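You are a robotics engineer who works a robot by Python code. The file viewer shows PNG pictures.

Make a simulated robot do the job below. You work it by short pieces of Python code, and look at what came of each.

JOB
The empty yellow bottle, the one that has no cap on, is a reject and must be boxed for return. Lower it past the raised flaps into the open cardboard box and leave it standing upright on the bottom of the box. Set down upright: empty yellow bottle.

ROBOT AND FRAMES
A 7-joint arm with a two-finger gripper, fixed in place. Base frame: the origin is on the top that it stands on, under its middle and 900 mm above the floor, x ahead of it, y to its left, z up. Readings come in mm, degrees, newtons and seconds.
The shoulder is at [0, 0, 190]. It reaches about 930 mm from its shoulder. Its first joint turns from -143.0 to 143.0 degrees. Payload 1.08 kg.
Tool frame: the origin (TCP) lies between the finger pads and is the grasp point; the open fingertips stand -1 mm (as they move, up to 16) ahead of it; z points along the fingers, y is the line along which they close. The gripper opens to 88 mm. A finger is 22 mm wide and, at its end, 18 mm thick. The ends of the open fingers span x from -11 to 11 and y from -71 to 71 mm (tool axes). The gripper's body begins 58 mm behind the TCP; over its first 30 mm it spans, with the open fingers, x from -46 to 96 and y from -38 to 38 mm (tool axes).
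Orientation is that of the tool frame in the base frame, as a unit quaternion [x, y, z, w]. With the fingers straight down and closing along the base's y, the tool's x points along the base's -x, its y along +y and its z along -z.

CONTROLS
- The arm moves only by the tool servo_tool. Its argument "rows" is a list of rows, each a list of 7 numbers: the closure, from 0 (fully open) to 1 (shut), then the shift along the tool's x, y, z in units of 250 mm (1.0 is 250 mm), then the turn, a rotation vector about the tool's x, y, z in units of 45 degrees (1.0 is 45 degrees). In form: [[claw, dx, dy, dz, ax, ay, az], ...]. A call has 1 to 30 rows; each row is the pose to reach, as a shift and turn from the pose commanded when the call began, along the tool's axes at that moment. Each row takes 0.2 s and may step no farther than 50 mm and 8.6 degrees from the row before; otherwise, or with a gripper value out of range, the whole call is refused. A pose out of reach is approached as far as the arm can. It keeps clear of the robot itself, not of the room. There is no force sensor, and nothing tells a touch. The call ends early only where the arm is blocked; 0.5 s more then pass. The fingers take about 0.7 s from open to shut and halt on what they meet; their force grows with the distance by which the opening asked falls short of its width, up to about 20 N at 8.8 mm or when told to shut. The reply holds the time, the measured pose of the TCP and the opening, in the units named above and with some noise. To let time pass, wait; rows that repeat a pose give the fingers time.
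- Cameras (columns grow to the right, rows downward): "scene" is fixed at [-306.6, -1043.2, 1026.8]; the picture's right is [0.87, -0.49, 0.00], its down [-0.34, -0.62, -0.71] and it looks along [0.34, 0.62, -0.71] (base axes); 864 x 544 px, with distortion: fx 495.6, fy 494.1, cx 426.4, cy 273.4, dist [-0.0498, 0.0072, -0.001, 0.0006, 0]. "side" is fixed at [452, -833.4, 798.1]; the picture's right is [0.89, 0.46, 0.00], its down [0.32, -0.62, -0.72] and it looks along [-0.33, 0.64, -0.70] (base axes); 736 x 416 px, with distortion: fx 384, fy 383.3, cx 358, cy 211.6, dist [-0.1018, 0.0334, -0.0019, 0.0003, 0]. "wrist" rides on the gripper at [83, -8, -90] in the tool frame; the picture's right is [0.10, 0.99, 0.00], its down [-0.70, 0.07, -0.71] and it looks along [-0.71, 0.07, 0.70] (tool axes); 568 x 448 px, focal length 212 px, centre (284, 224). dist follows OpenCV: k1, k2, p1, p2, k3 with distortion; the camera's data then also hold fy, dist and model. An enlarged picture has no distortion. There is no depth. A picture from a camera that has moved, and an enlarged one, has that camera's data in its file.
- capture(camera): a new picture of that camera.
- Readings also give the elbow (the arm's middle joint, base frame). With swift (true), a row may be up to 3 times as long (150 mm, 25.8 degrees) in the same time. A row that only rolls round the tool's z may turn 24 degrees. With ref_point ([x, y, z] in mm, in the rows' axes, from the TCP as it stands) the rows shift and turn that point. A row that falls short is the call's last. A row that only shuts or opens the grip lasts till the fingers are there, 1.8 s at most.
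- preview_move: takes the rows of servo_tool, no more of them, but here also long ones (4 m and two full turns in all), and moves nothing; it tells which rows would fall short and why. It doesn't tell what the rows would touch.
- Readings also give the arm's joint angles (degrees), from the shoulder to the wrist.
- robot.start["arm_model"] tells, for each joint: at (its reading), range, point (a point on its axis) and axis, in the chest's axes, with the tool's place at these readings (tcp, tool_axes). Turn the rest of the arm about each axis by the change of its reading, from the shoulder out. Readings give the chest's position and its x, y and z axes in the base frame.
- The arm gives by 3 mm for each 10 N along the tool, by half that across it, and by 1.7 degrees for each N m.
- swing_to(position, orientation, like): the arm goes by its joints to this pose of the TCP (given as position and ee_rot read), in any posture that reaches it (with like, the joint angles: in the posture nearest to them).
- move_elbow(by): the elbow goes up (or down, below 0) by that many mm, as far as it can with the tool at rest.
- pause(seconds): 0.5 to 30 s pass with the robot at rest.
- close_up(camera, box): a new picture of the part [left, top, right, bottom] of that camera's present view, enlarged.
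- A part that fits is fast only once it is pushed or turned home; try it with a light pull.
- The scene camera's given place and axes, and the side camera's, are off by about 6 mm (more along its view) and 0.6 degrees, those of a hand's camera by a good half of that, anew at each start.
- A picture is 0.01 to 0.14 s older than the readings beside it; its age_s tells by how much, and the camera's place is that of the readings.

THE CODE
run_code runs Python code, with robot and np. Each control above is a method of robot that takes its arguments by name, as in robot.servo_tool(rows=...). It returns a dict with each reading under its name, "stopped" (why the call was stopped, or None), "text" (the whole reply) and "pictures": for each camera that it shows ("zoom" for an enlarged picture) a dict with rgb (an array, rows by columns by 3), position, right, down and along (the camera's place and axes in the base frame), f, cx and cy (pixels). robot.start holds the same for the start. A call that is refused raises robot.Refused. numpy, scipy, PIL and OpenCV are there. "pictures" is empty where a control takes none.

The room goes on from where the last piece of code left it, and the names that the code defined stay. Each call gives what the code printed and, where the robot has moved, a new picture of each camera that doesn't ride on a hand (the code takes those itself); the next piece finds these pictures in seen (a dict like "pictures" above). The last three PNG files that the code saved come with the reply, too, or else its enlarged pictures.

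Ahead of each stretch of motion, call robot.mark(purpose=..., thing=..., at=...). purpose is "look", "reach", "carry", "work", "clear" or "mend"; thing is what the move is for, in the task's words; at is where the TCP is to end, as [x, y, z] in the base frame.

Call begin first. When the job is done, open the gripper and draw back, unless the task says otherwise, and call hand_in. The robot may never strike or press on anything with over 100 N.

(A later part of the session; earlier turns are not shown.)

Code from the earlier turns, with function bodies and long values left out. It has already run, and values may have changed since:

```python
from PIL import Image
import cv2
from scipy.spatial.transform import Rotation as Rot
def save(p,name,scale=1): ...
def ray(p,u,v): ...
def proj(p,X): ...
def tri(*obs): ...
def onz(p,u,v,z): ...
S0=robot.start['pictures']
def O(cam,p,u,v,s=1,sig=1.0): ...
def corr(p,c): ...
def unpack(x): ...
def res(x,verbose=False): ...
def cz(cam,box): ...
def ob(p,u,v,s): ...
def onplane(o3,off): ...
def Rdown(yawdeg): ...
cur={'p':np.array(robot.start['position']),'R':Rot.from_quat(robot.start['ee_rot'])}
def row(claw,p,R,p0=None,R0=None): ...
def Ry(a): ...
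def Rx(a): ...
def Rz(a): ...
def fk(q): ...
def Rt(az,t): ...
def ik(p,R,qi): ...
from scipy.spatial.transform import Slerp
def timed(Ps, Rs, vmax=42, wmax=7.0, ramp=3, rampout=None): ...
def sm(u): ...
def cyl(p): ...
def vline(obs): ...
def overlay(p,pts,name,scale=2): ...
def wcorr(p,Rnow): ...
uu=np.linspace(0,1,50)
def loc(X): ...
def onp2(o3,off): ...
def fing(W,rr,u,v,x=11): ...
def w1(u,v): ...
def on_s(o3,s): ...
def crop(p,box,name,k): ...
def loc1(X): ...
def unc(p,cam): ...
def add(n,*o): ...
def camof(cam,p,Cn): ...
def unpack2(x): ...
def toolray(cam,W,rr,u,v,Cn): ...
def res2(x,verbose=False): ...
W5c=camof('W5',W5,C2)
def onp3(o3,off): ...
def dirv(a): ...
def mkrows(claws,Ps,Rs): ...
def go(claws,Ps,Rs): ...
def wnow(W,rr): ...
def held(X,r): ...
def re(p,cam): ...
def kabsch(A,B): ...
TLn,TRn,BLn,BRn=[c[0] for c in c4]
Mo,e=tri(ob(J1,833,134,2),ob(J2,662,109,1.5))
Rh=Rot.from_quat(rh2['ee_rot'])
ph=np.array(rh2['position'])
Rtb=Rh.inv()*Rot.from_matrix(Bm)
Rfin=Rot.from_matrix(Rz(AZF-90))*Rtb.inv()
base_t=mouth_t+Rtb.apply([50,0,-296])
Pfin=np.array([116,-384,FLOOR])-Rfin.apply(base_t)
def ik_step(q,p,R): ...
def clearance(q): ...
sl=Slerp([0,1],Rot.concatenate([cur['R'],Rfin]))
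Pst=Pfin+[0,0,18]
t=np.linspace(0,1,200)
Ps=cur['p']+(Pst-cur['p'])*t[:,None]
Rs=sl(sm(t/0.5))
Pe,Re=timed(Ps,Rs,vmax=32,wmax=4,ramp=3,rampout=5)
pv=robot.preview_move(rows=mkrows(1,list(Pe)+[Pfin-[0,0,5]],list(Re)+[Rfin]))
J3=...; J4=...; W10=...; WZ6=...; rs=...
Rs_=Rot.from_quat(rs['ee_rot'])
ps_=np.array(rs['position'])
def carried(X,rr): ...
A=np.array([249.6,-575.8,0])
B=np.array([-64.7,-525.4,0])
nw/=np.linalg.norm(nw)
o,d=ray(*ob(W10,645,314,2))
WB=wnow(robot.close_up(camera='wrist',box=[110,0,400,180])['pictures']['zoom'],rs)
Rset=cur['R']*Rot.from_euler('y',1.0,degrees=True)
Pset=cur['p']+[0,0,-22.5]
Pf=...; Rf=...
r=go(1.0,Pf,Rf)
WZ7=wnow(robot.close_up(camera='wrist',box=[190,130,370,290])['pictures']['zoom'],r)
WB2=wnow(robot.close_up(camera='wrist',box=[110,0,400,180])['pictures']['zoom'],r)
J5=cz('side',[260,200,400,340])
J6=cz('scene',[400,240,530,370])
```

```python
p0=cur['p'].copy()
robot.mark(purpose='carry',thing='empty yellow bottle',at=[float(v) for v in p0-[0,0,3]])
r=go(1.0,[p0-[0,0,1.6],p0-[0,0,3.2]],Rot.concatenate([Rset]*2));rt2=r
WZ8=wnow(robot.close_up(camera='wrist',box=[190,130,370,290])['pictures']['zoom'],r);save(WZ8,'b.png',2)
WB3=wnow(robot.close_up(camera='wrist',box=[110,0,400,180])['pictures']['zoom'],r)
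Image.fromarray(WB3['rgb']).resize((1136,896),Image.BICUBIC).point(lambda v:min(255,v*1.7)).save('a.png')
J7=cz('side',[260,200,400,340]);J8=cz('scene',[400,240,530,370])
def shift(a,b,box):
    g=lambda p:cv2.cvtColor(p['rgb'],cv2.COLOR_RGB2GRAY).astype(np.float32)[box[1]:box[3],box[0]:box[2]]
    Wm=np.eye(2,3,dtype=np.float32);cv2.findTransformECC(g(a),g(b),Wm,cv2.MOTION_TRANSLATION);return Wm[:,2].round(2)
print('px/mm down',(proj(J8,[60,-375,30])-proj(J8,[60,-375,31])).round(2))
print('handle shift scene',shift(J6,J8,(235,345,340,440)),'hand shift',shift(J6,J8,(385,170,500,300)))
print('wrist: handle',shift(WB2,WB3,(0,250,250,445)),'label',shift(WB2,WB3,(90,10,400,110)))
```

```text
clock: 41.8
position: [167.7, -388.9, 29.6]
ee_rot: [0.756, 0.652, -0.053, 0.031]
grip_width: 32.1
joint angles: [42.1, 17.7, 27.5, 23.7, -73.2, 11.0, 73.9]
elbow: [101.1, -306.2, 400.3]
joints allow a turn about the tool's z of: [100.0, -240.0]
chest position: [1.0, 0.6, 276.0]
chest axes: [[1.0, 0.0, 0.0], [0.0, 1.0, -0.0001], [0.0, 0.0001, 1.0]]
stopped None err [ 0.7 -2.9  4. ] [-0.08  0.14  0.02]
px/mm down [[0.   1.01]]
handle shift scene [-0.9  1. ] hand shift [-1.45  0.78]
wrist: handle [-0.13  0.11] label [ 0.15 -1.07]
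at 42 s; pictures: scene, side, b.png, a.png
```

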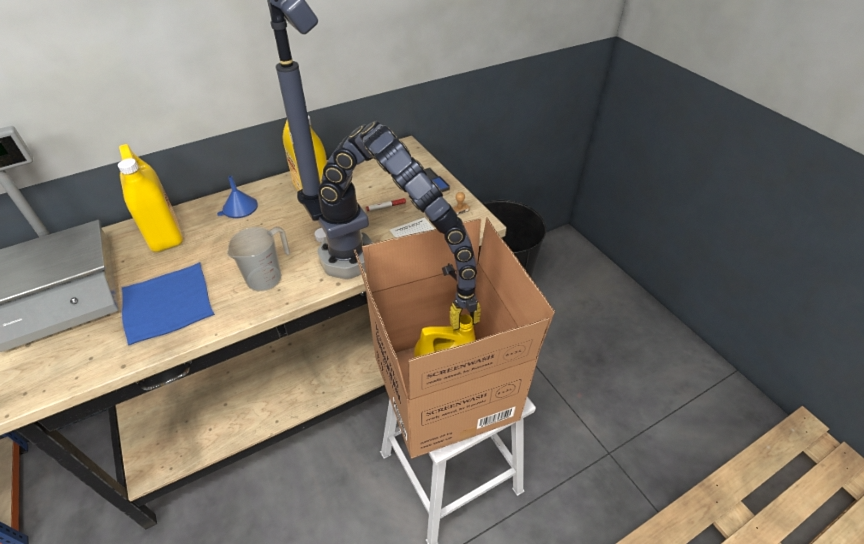

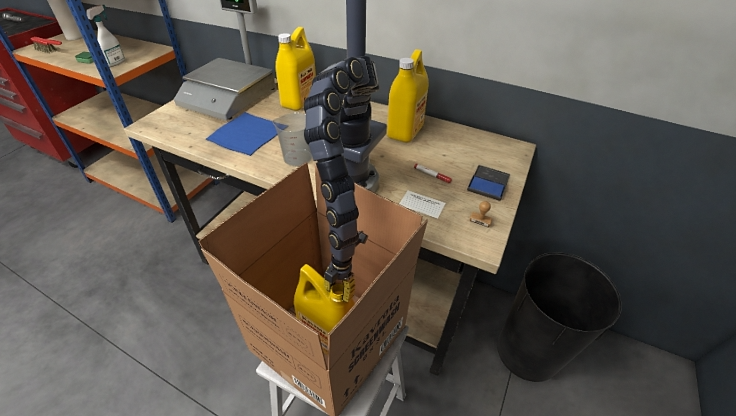

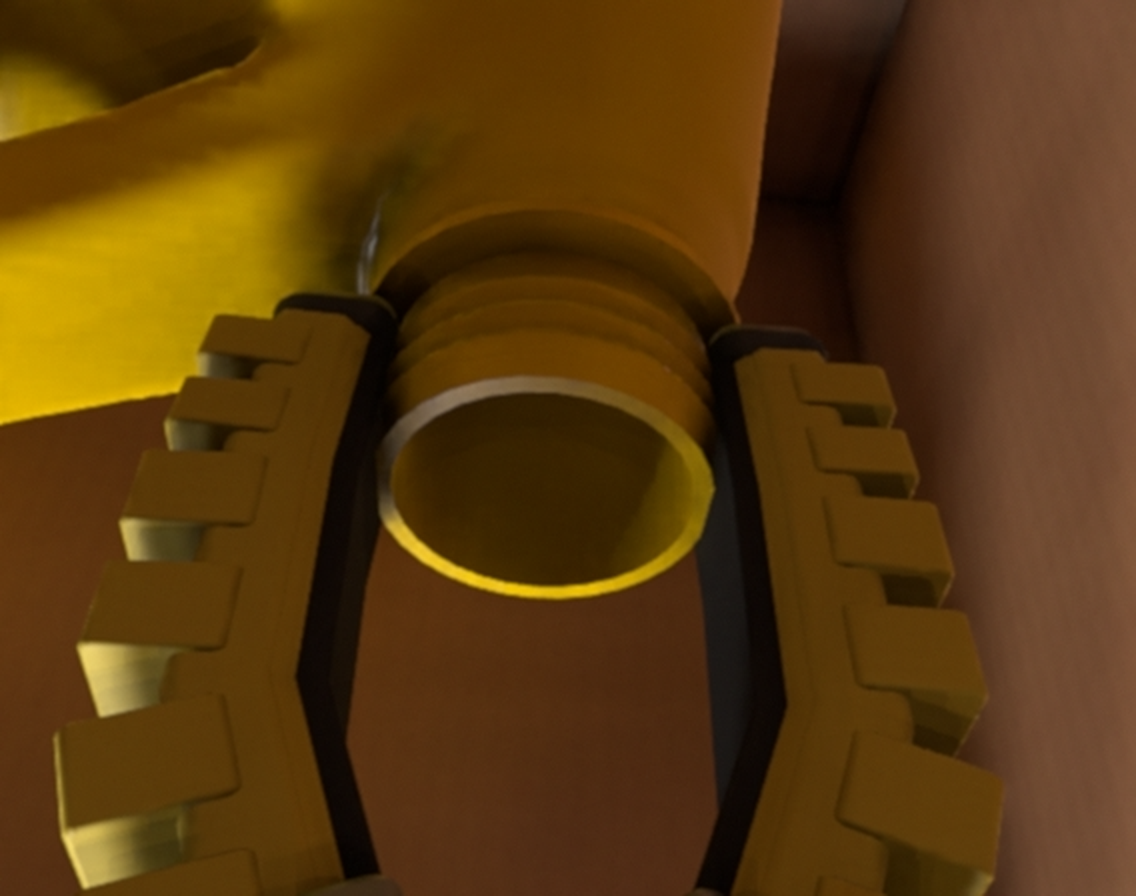

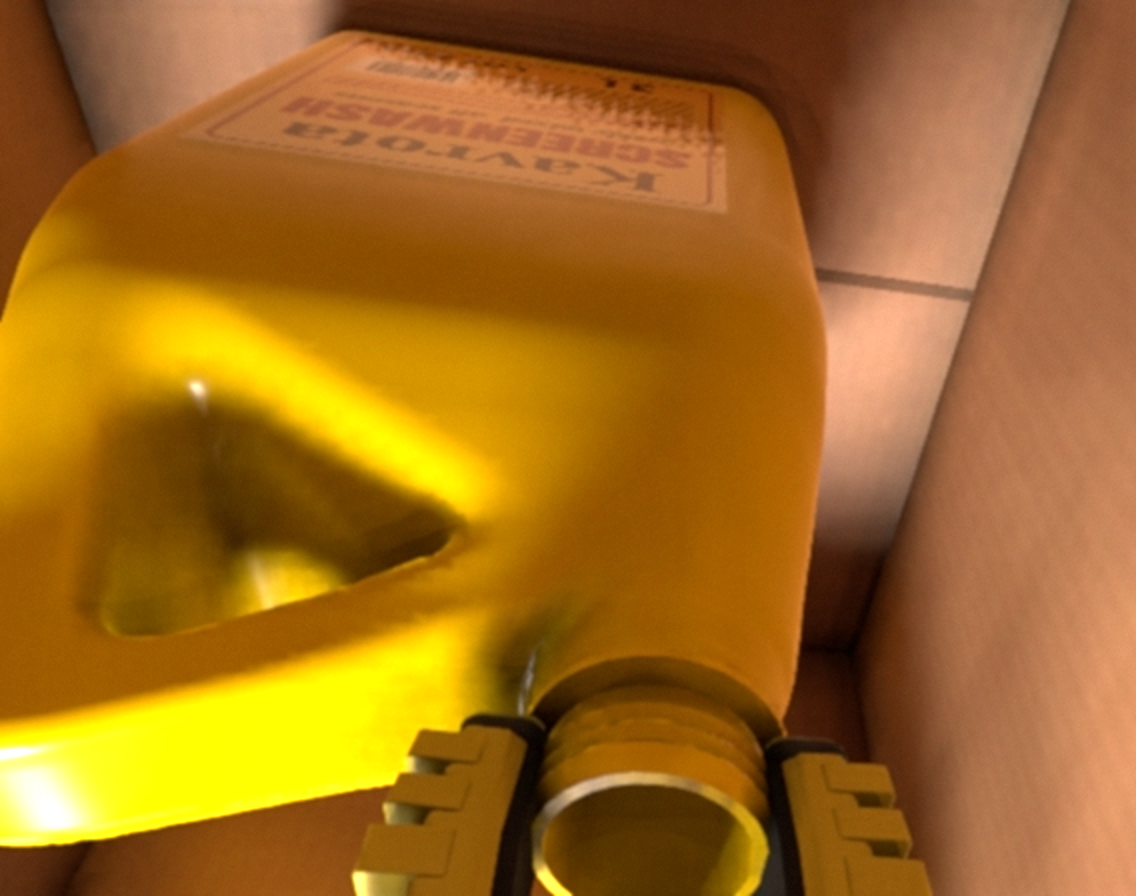

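```python
p0=cur['p'].copy();pend=p0+[0,0,285]
Pu,Ru=timed(p0+(pend-p0)*uu[:,None],Rot.concatenate([Rset]*50),vmax=38,ramp=4,rampout=3)
clu=[0.42*(1-float(sm((p[2]-p0[2]-45)/150))) for p in Pu]
Pall=[p0]+list(Pu);Rall=Rot.concatenate([Rset]*len(Pall));call=[0.42]+clu
pv=robot.preview_move(rows=mkrows(call,Pall,Rall));print(pv['text'],np.round(call,2))
if pv['text'].startswith('every'):
    robot.mark(purpose='clear',thing='empty yellow bottle',at=[float(v) for v in pend])
    r=go(call,Pall,Rall);re_=r
    W11=wnow(robot.capture(camera='wrist')['pictures']['wrist'],r)
    Image.fromarray(W11['rgb']).resize((1136,896),Image.BICUBIC).point(lambda v:min(255,v*1.4)).save('a.png')
    J9=cz('side',[260,200,400,340]);J10=cz('scene',[400,240,530,370]);save(J9,'b.png',2);save(J10,'c.png',1.5)
```

```text
every row is in reach [0.42 0.42 0.42 0.42 0.34 0.21 0.08 0.   0.   0.   0.   0.  ]
clock: 44.8
position: [167.1, -383.5, 313.2]
ee_rot: [0.757, 0.651, -0.05, 0.03]
grip_width: 87.9
joint angles: [31.8, 4.4, 26.9, 19.0, -58.3, 27.5, 56.0]
elbow: [43.9, -231.3, 572.4]
joints allow a turn about the tool's z of: [120.0, -230.0]
chest position: [1.0, 0.6, 276.0]
chest axes: [[1.0, 0.0, 0.0], [0.0, 1.0, 0.0], [0.0, 0.0, 1.0]]
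stopped None err [0.1 2.5 2.6] [ 0.22 -0.06 -0.14]
at 45 s; pictures: scene, side, a.png, b.png, c.png
```

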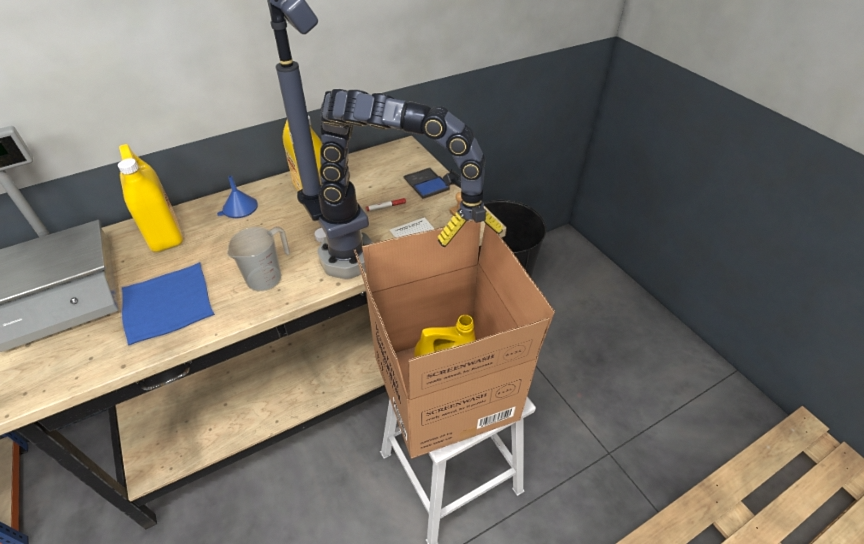

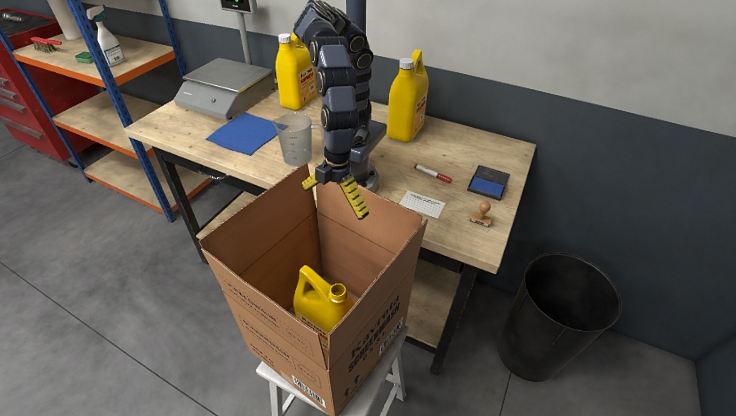

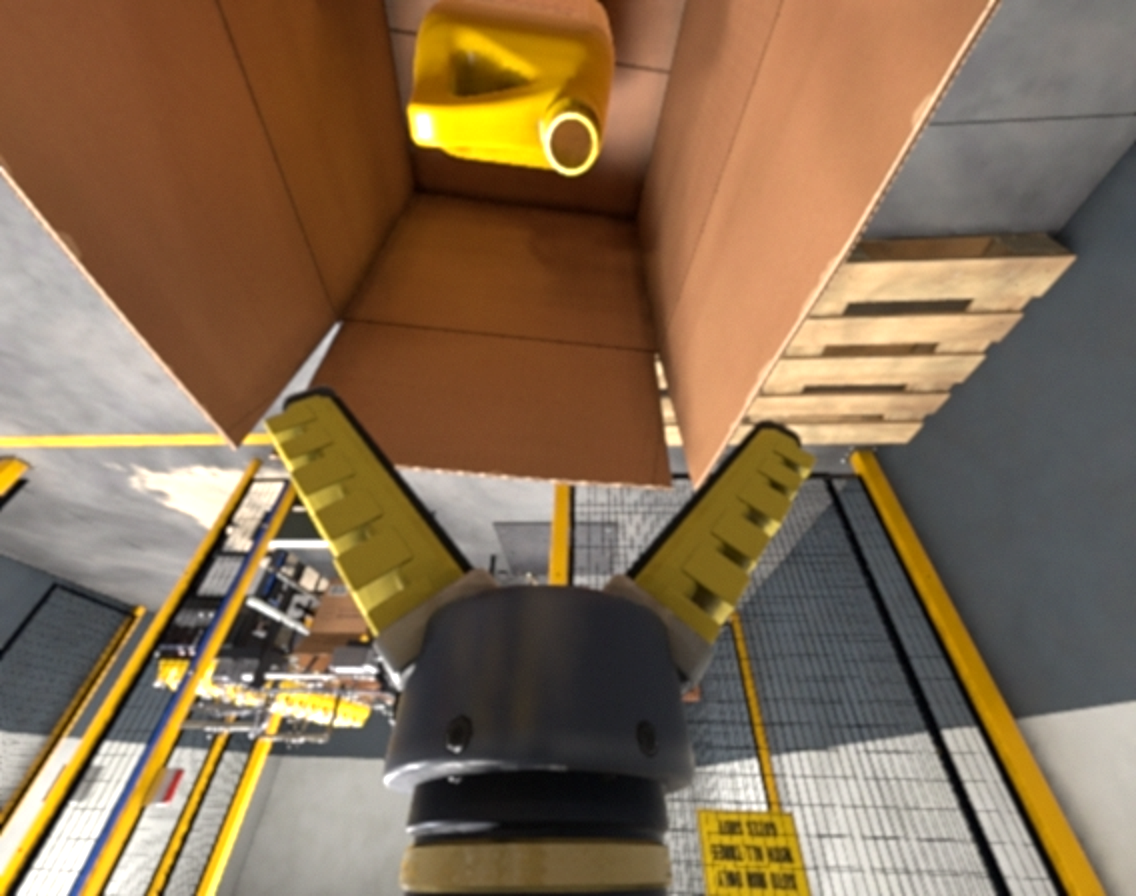

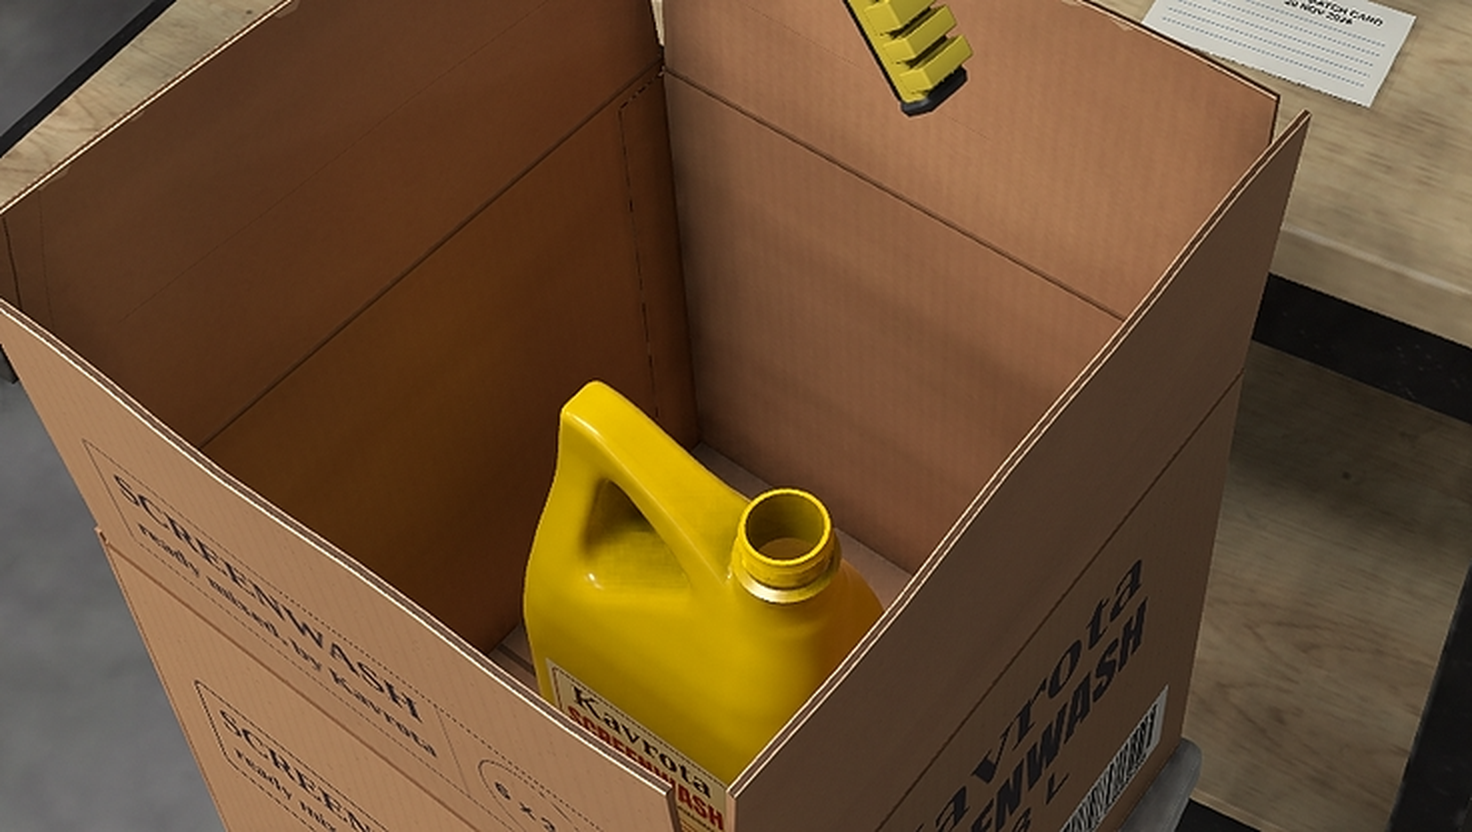

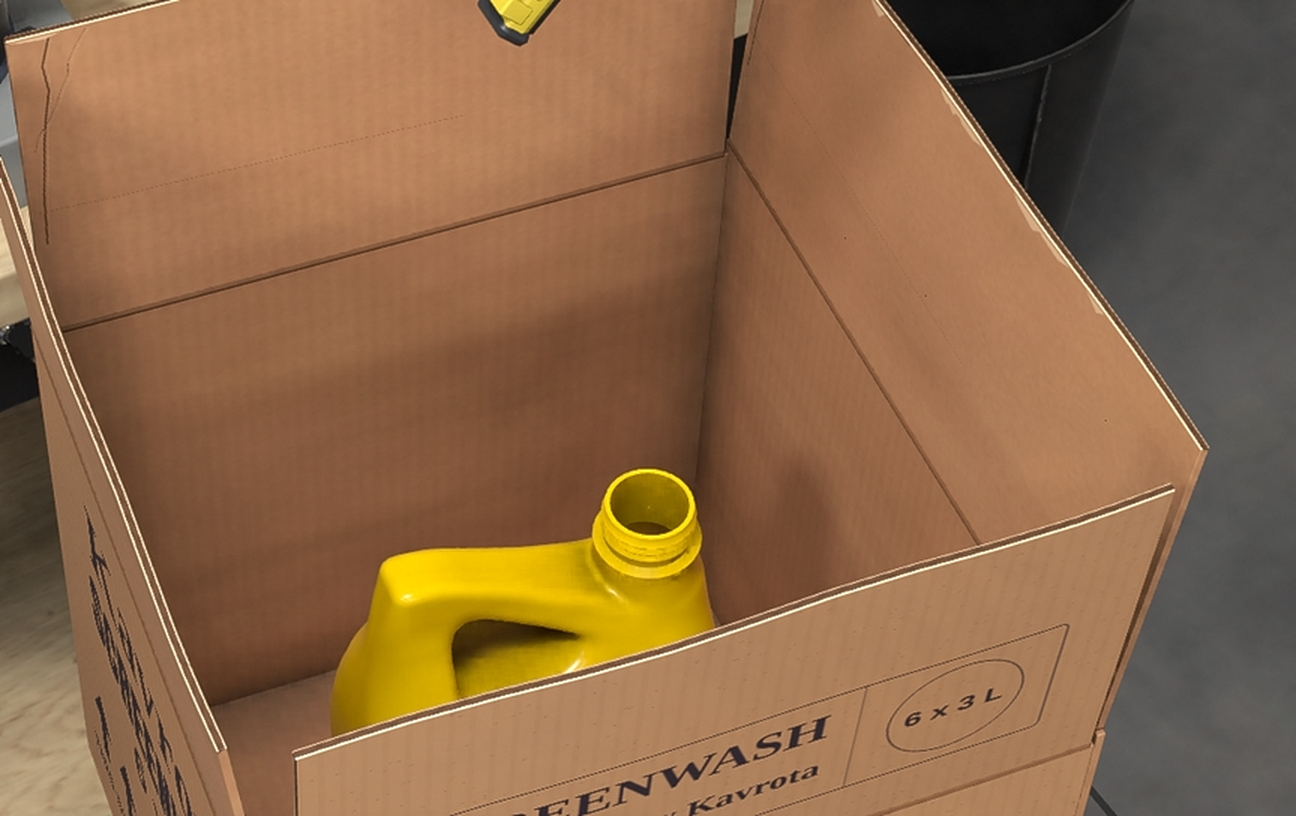

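```python
print('mouth',tri(ob(J9,786,524,2),ob(J10,649,503,1.5),ob(W11,571,143,2)))
print('handle end',tri(ob(J9,579,397,2),ob(J10,392,578,1.5)))
ims=[]
for cam in ('scene','side'):
    a=S0[cam]['rgb'].astype(float);b=robot.capture(camera=cam)['pictures'][cam]['rgb'].astype(float)
    b*=np.median(a)/np.median(b)
    Image.fromarray(np.clip(np.abs(a-b)*3,0,255).astype(np.uint8)).resize((int(a.shape[1]*1.5),int(a.shape[0]*1.5))).save('a.png' if cam=='scene' else 'b.png')
```

```text
mouth (array([ 166.6, -391.2,   30.9]), [0.8, 0.5, 1.1])
handle end (array([  56. , -374.3,   30.2]), [0.8, 0.8])
at 45 s; pictures: a.png, b.png
```

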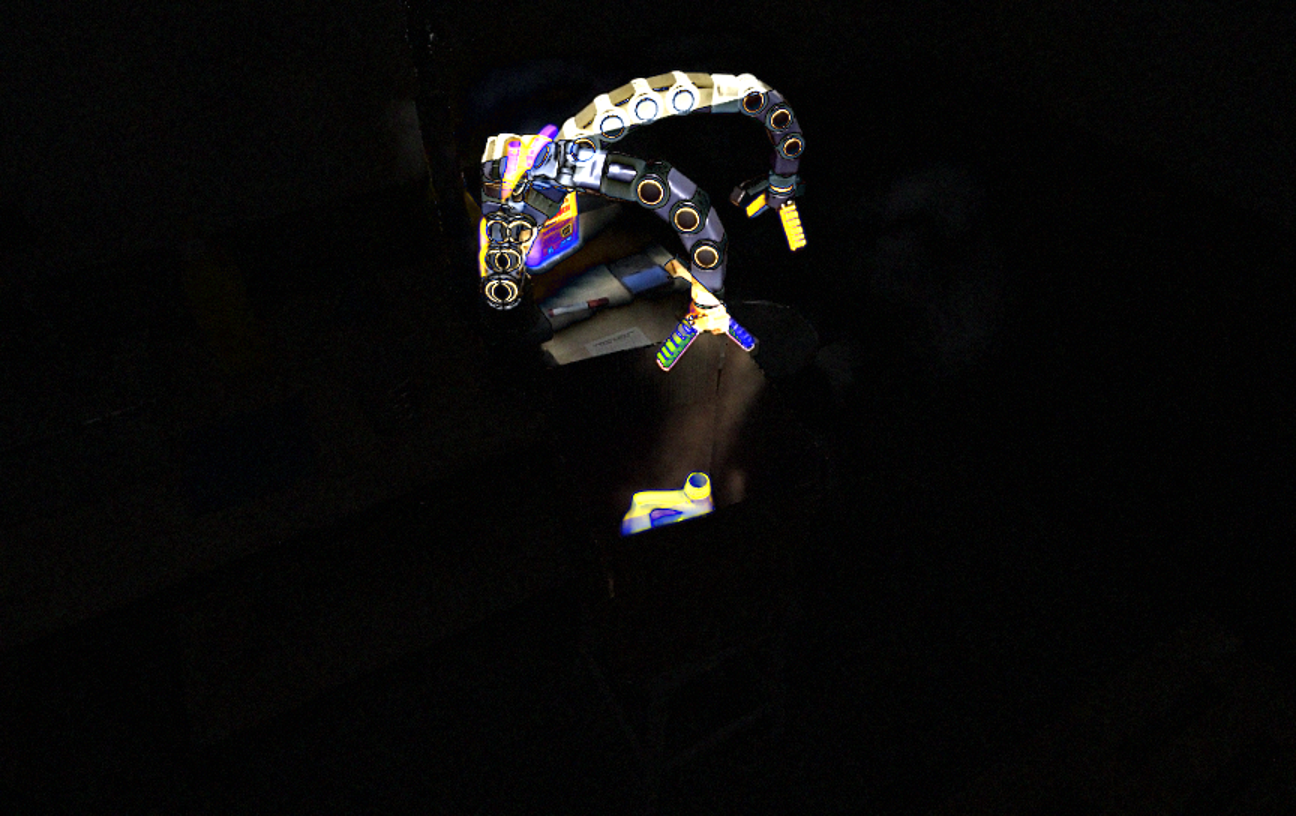

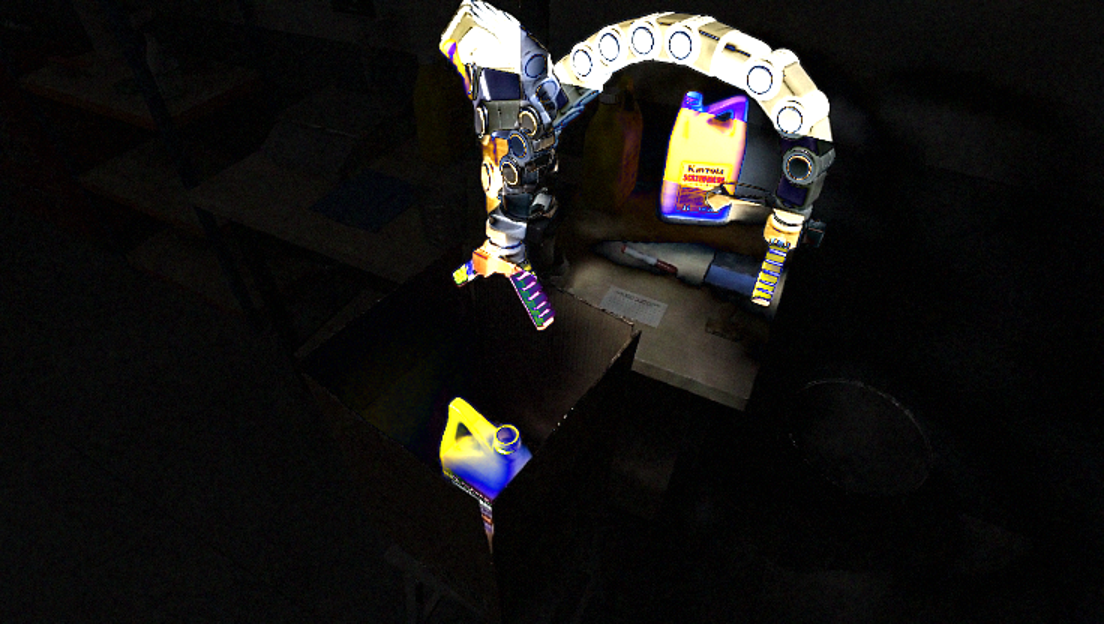

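Request:
hand_in()

```text
Handed in.
```

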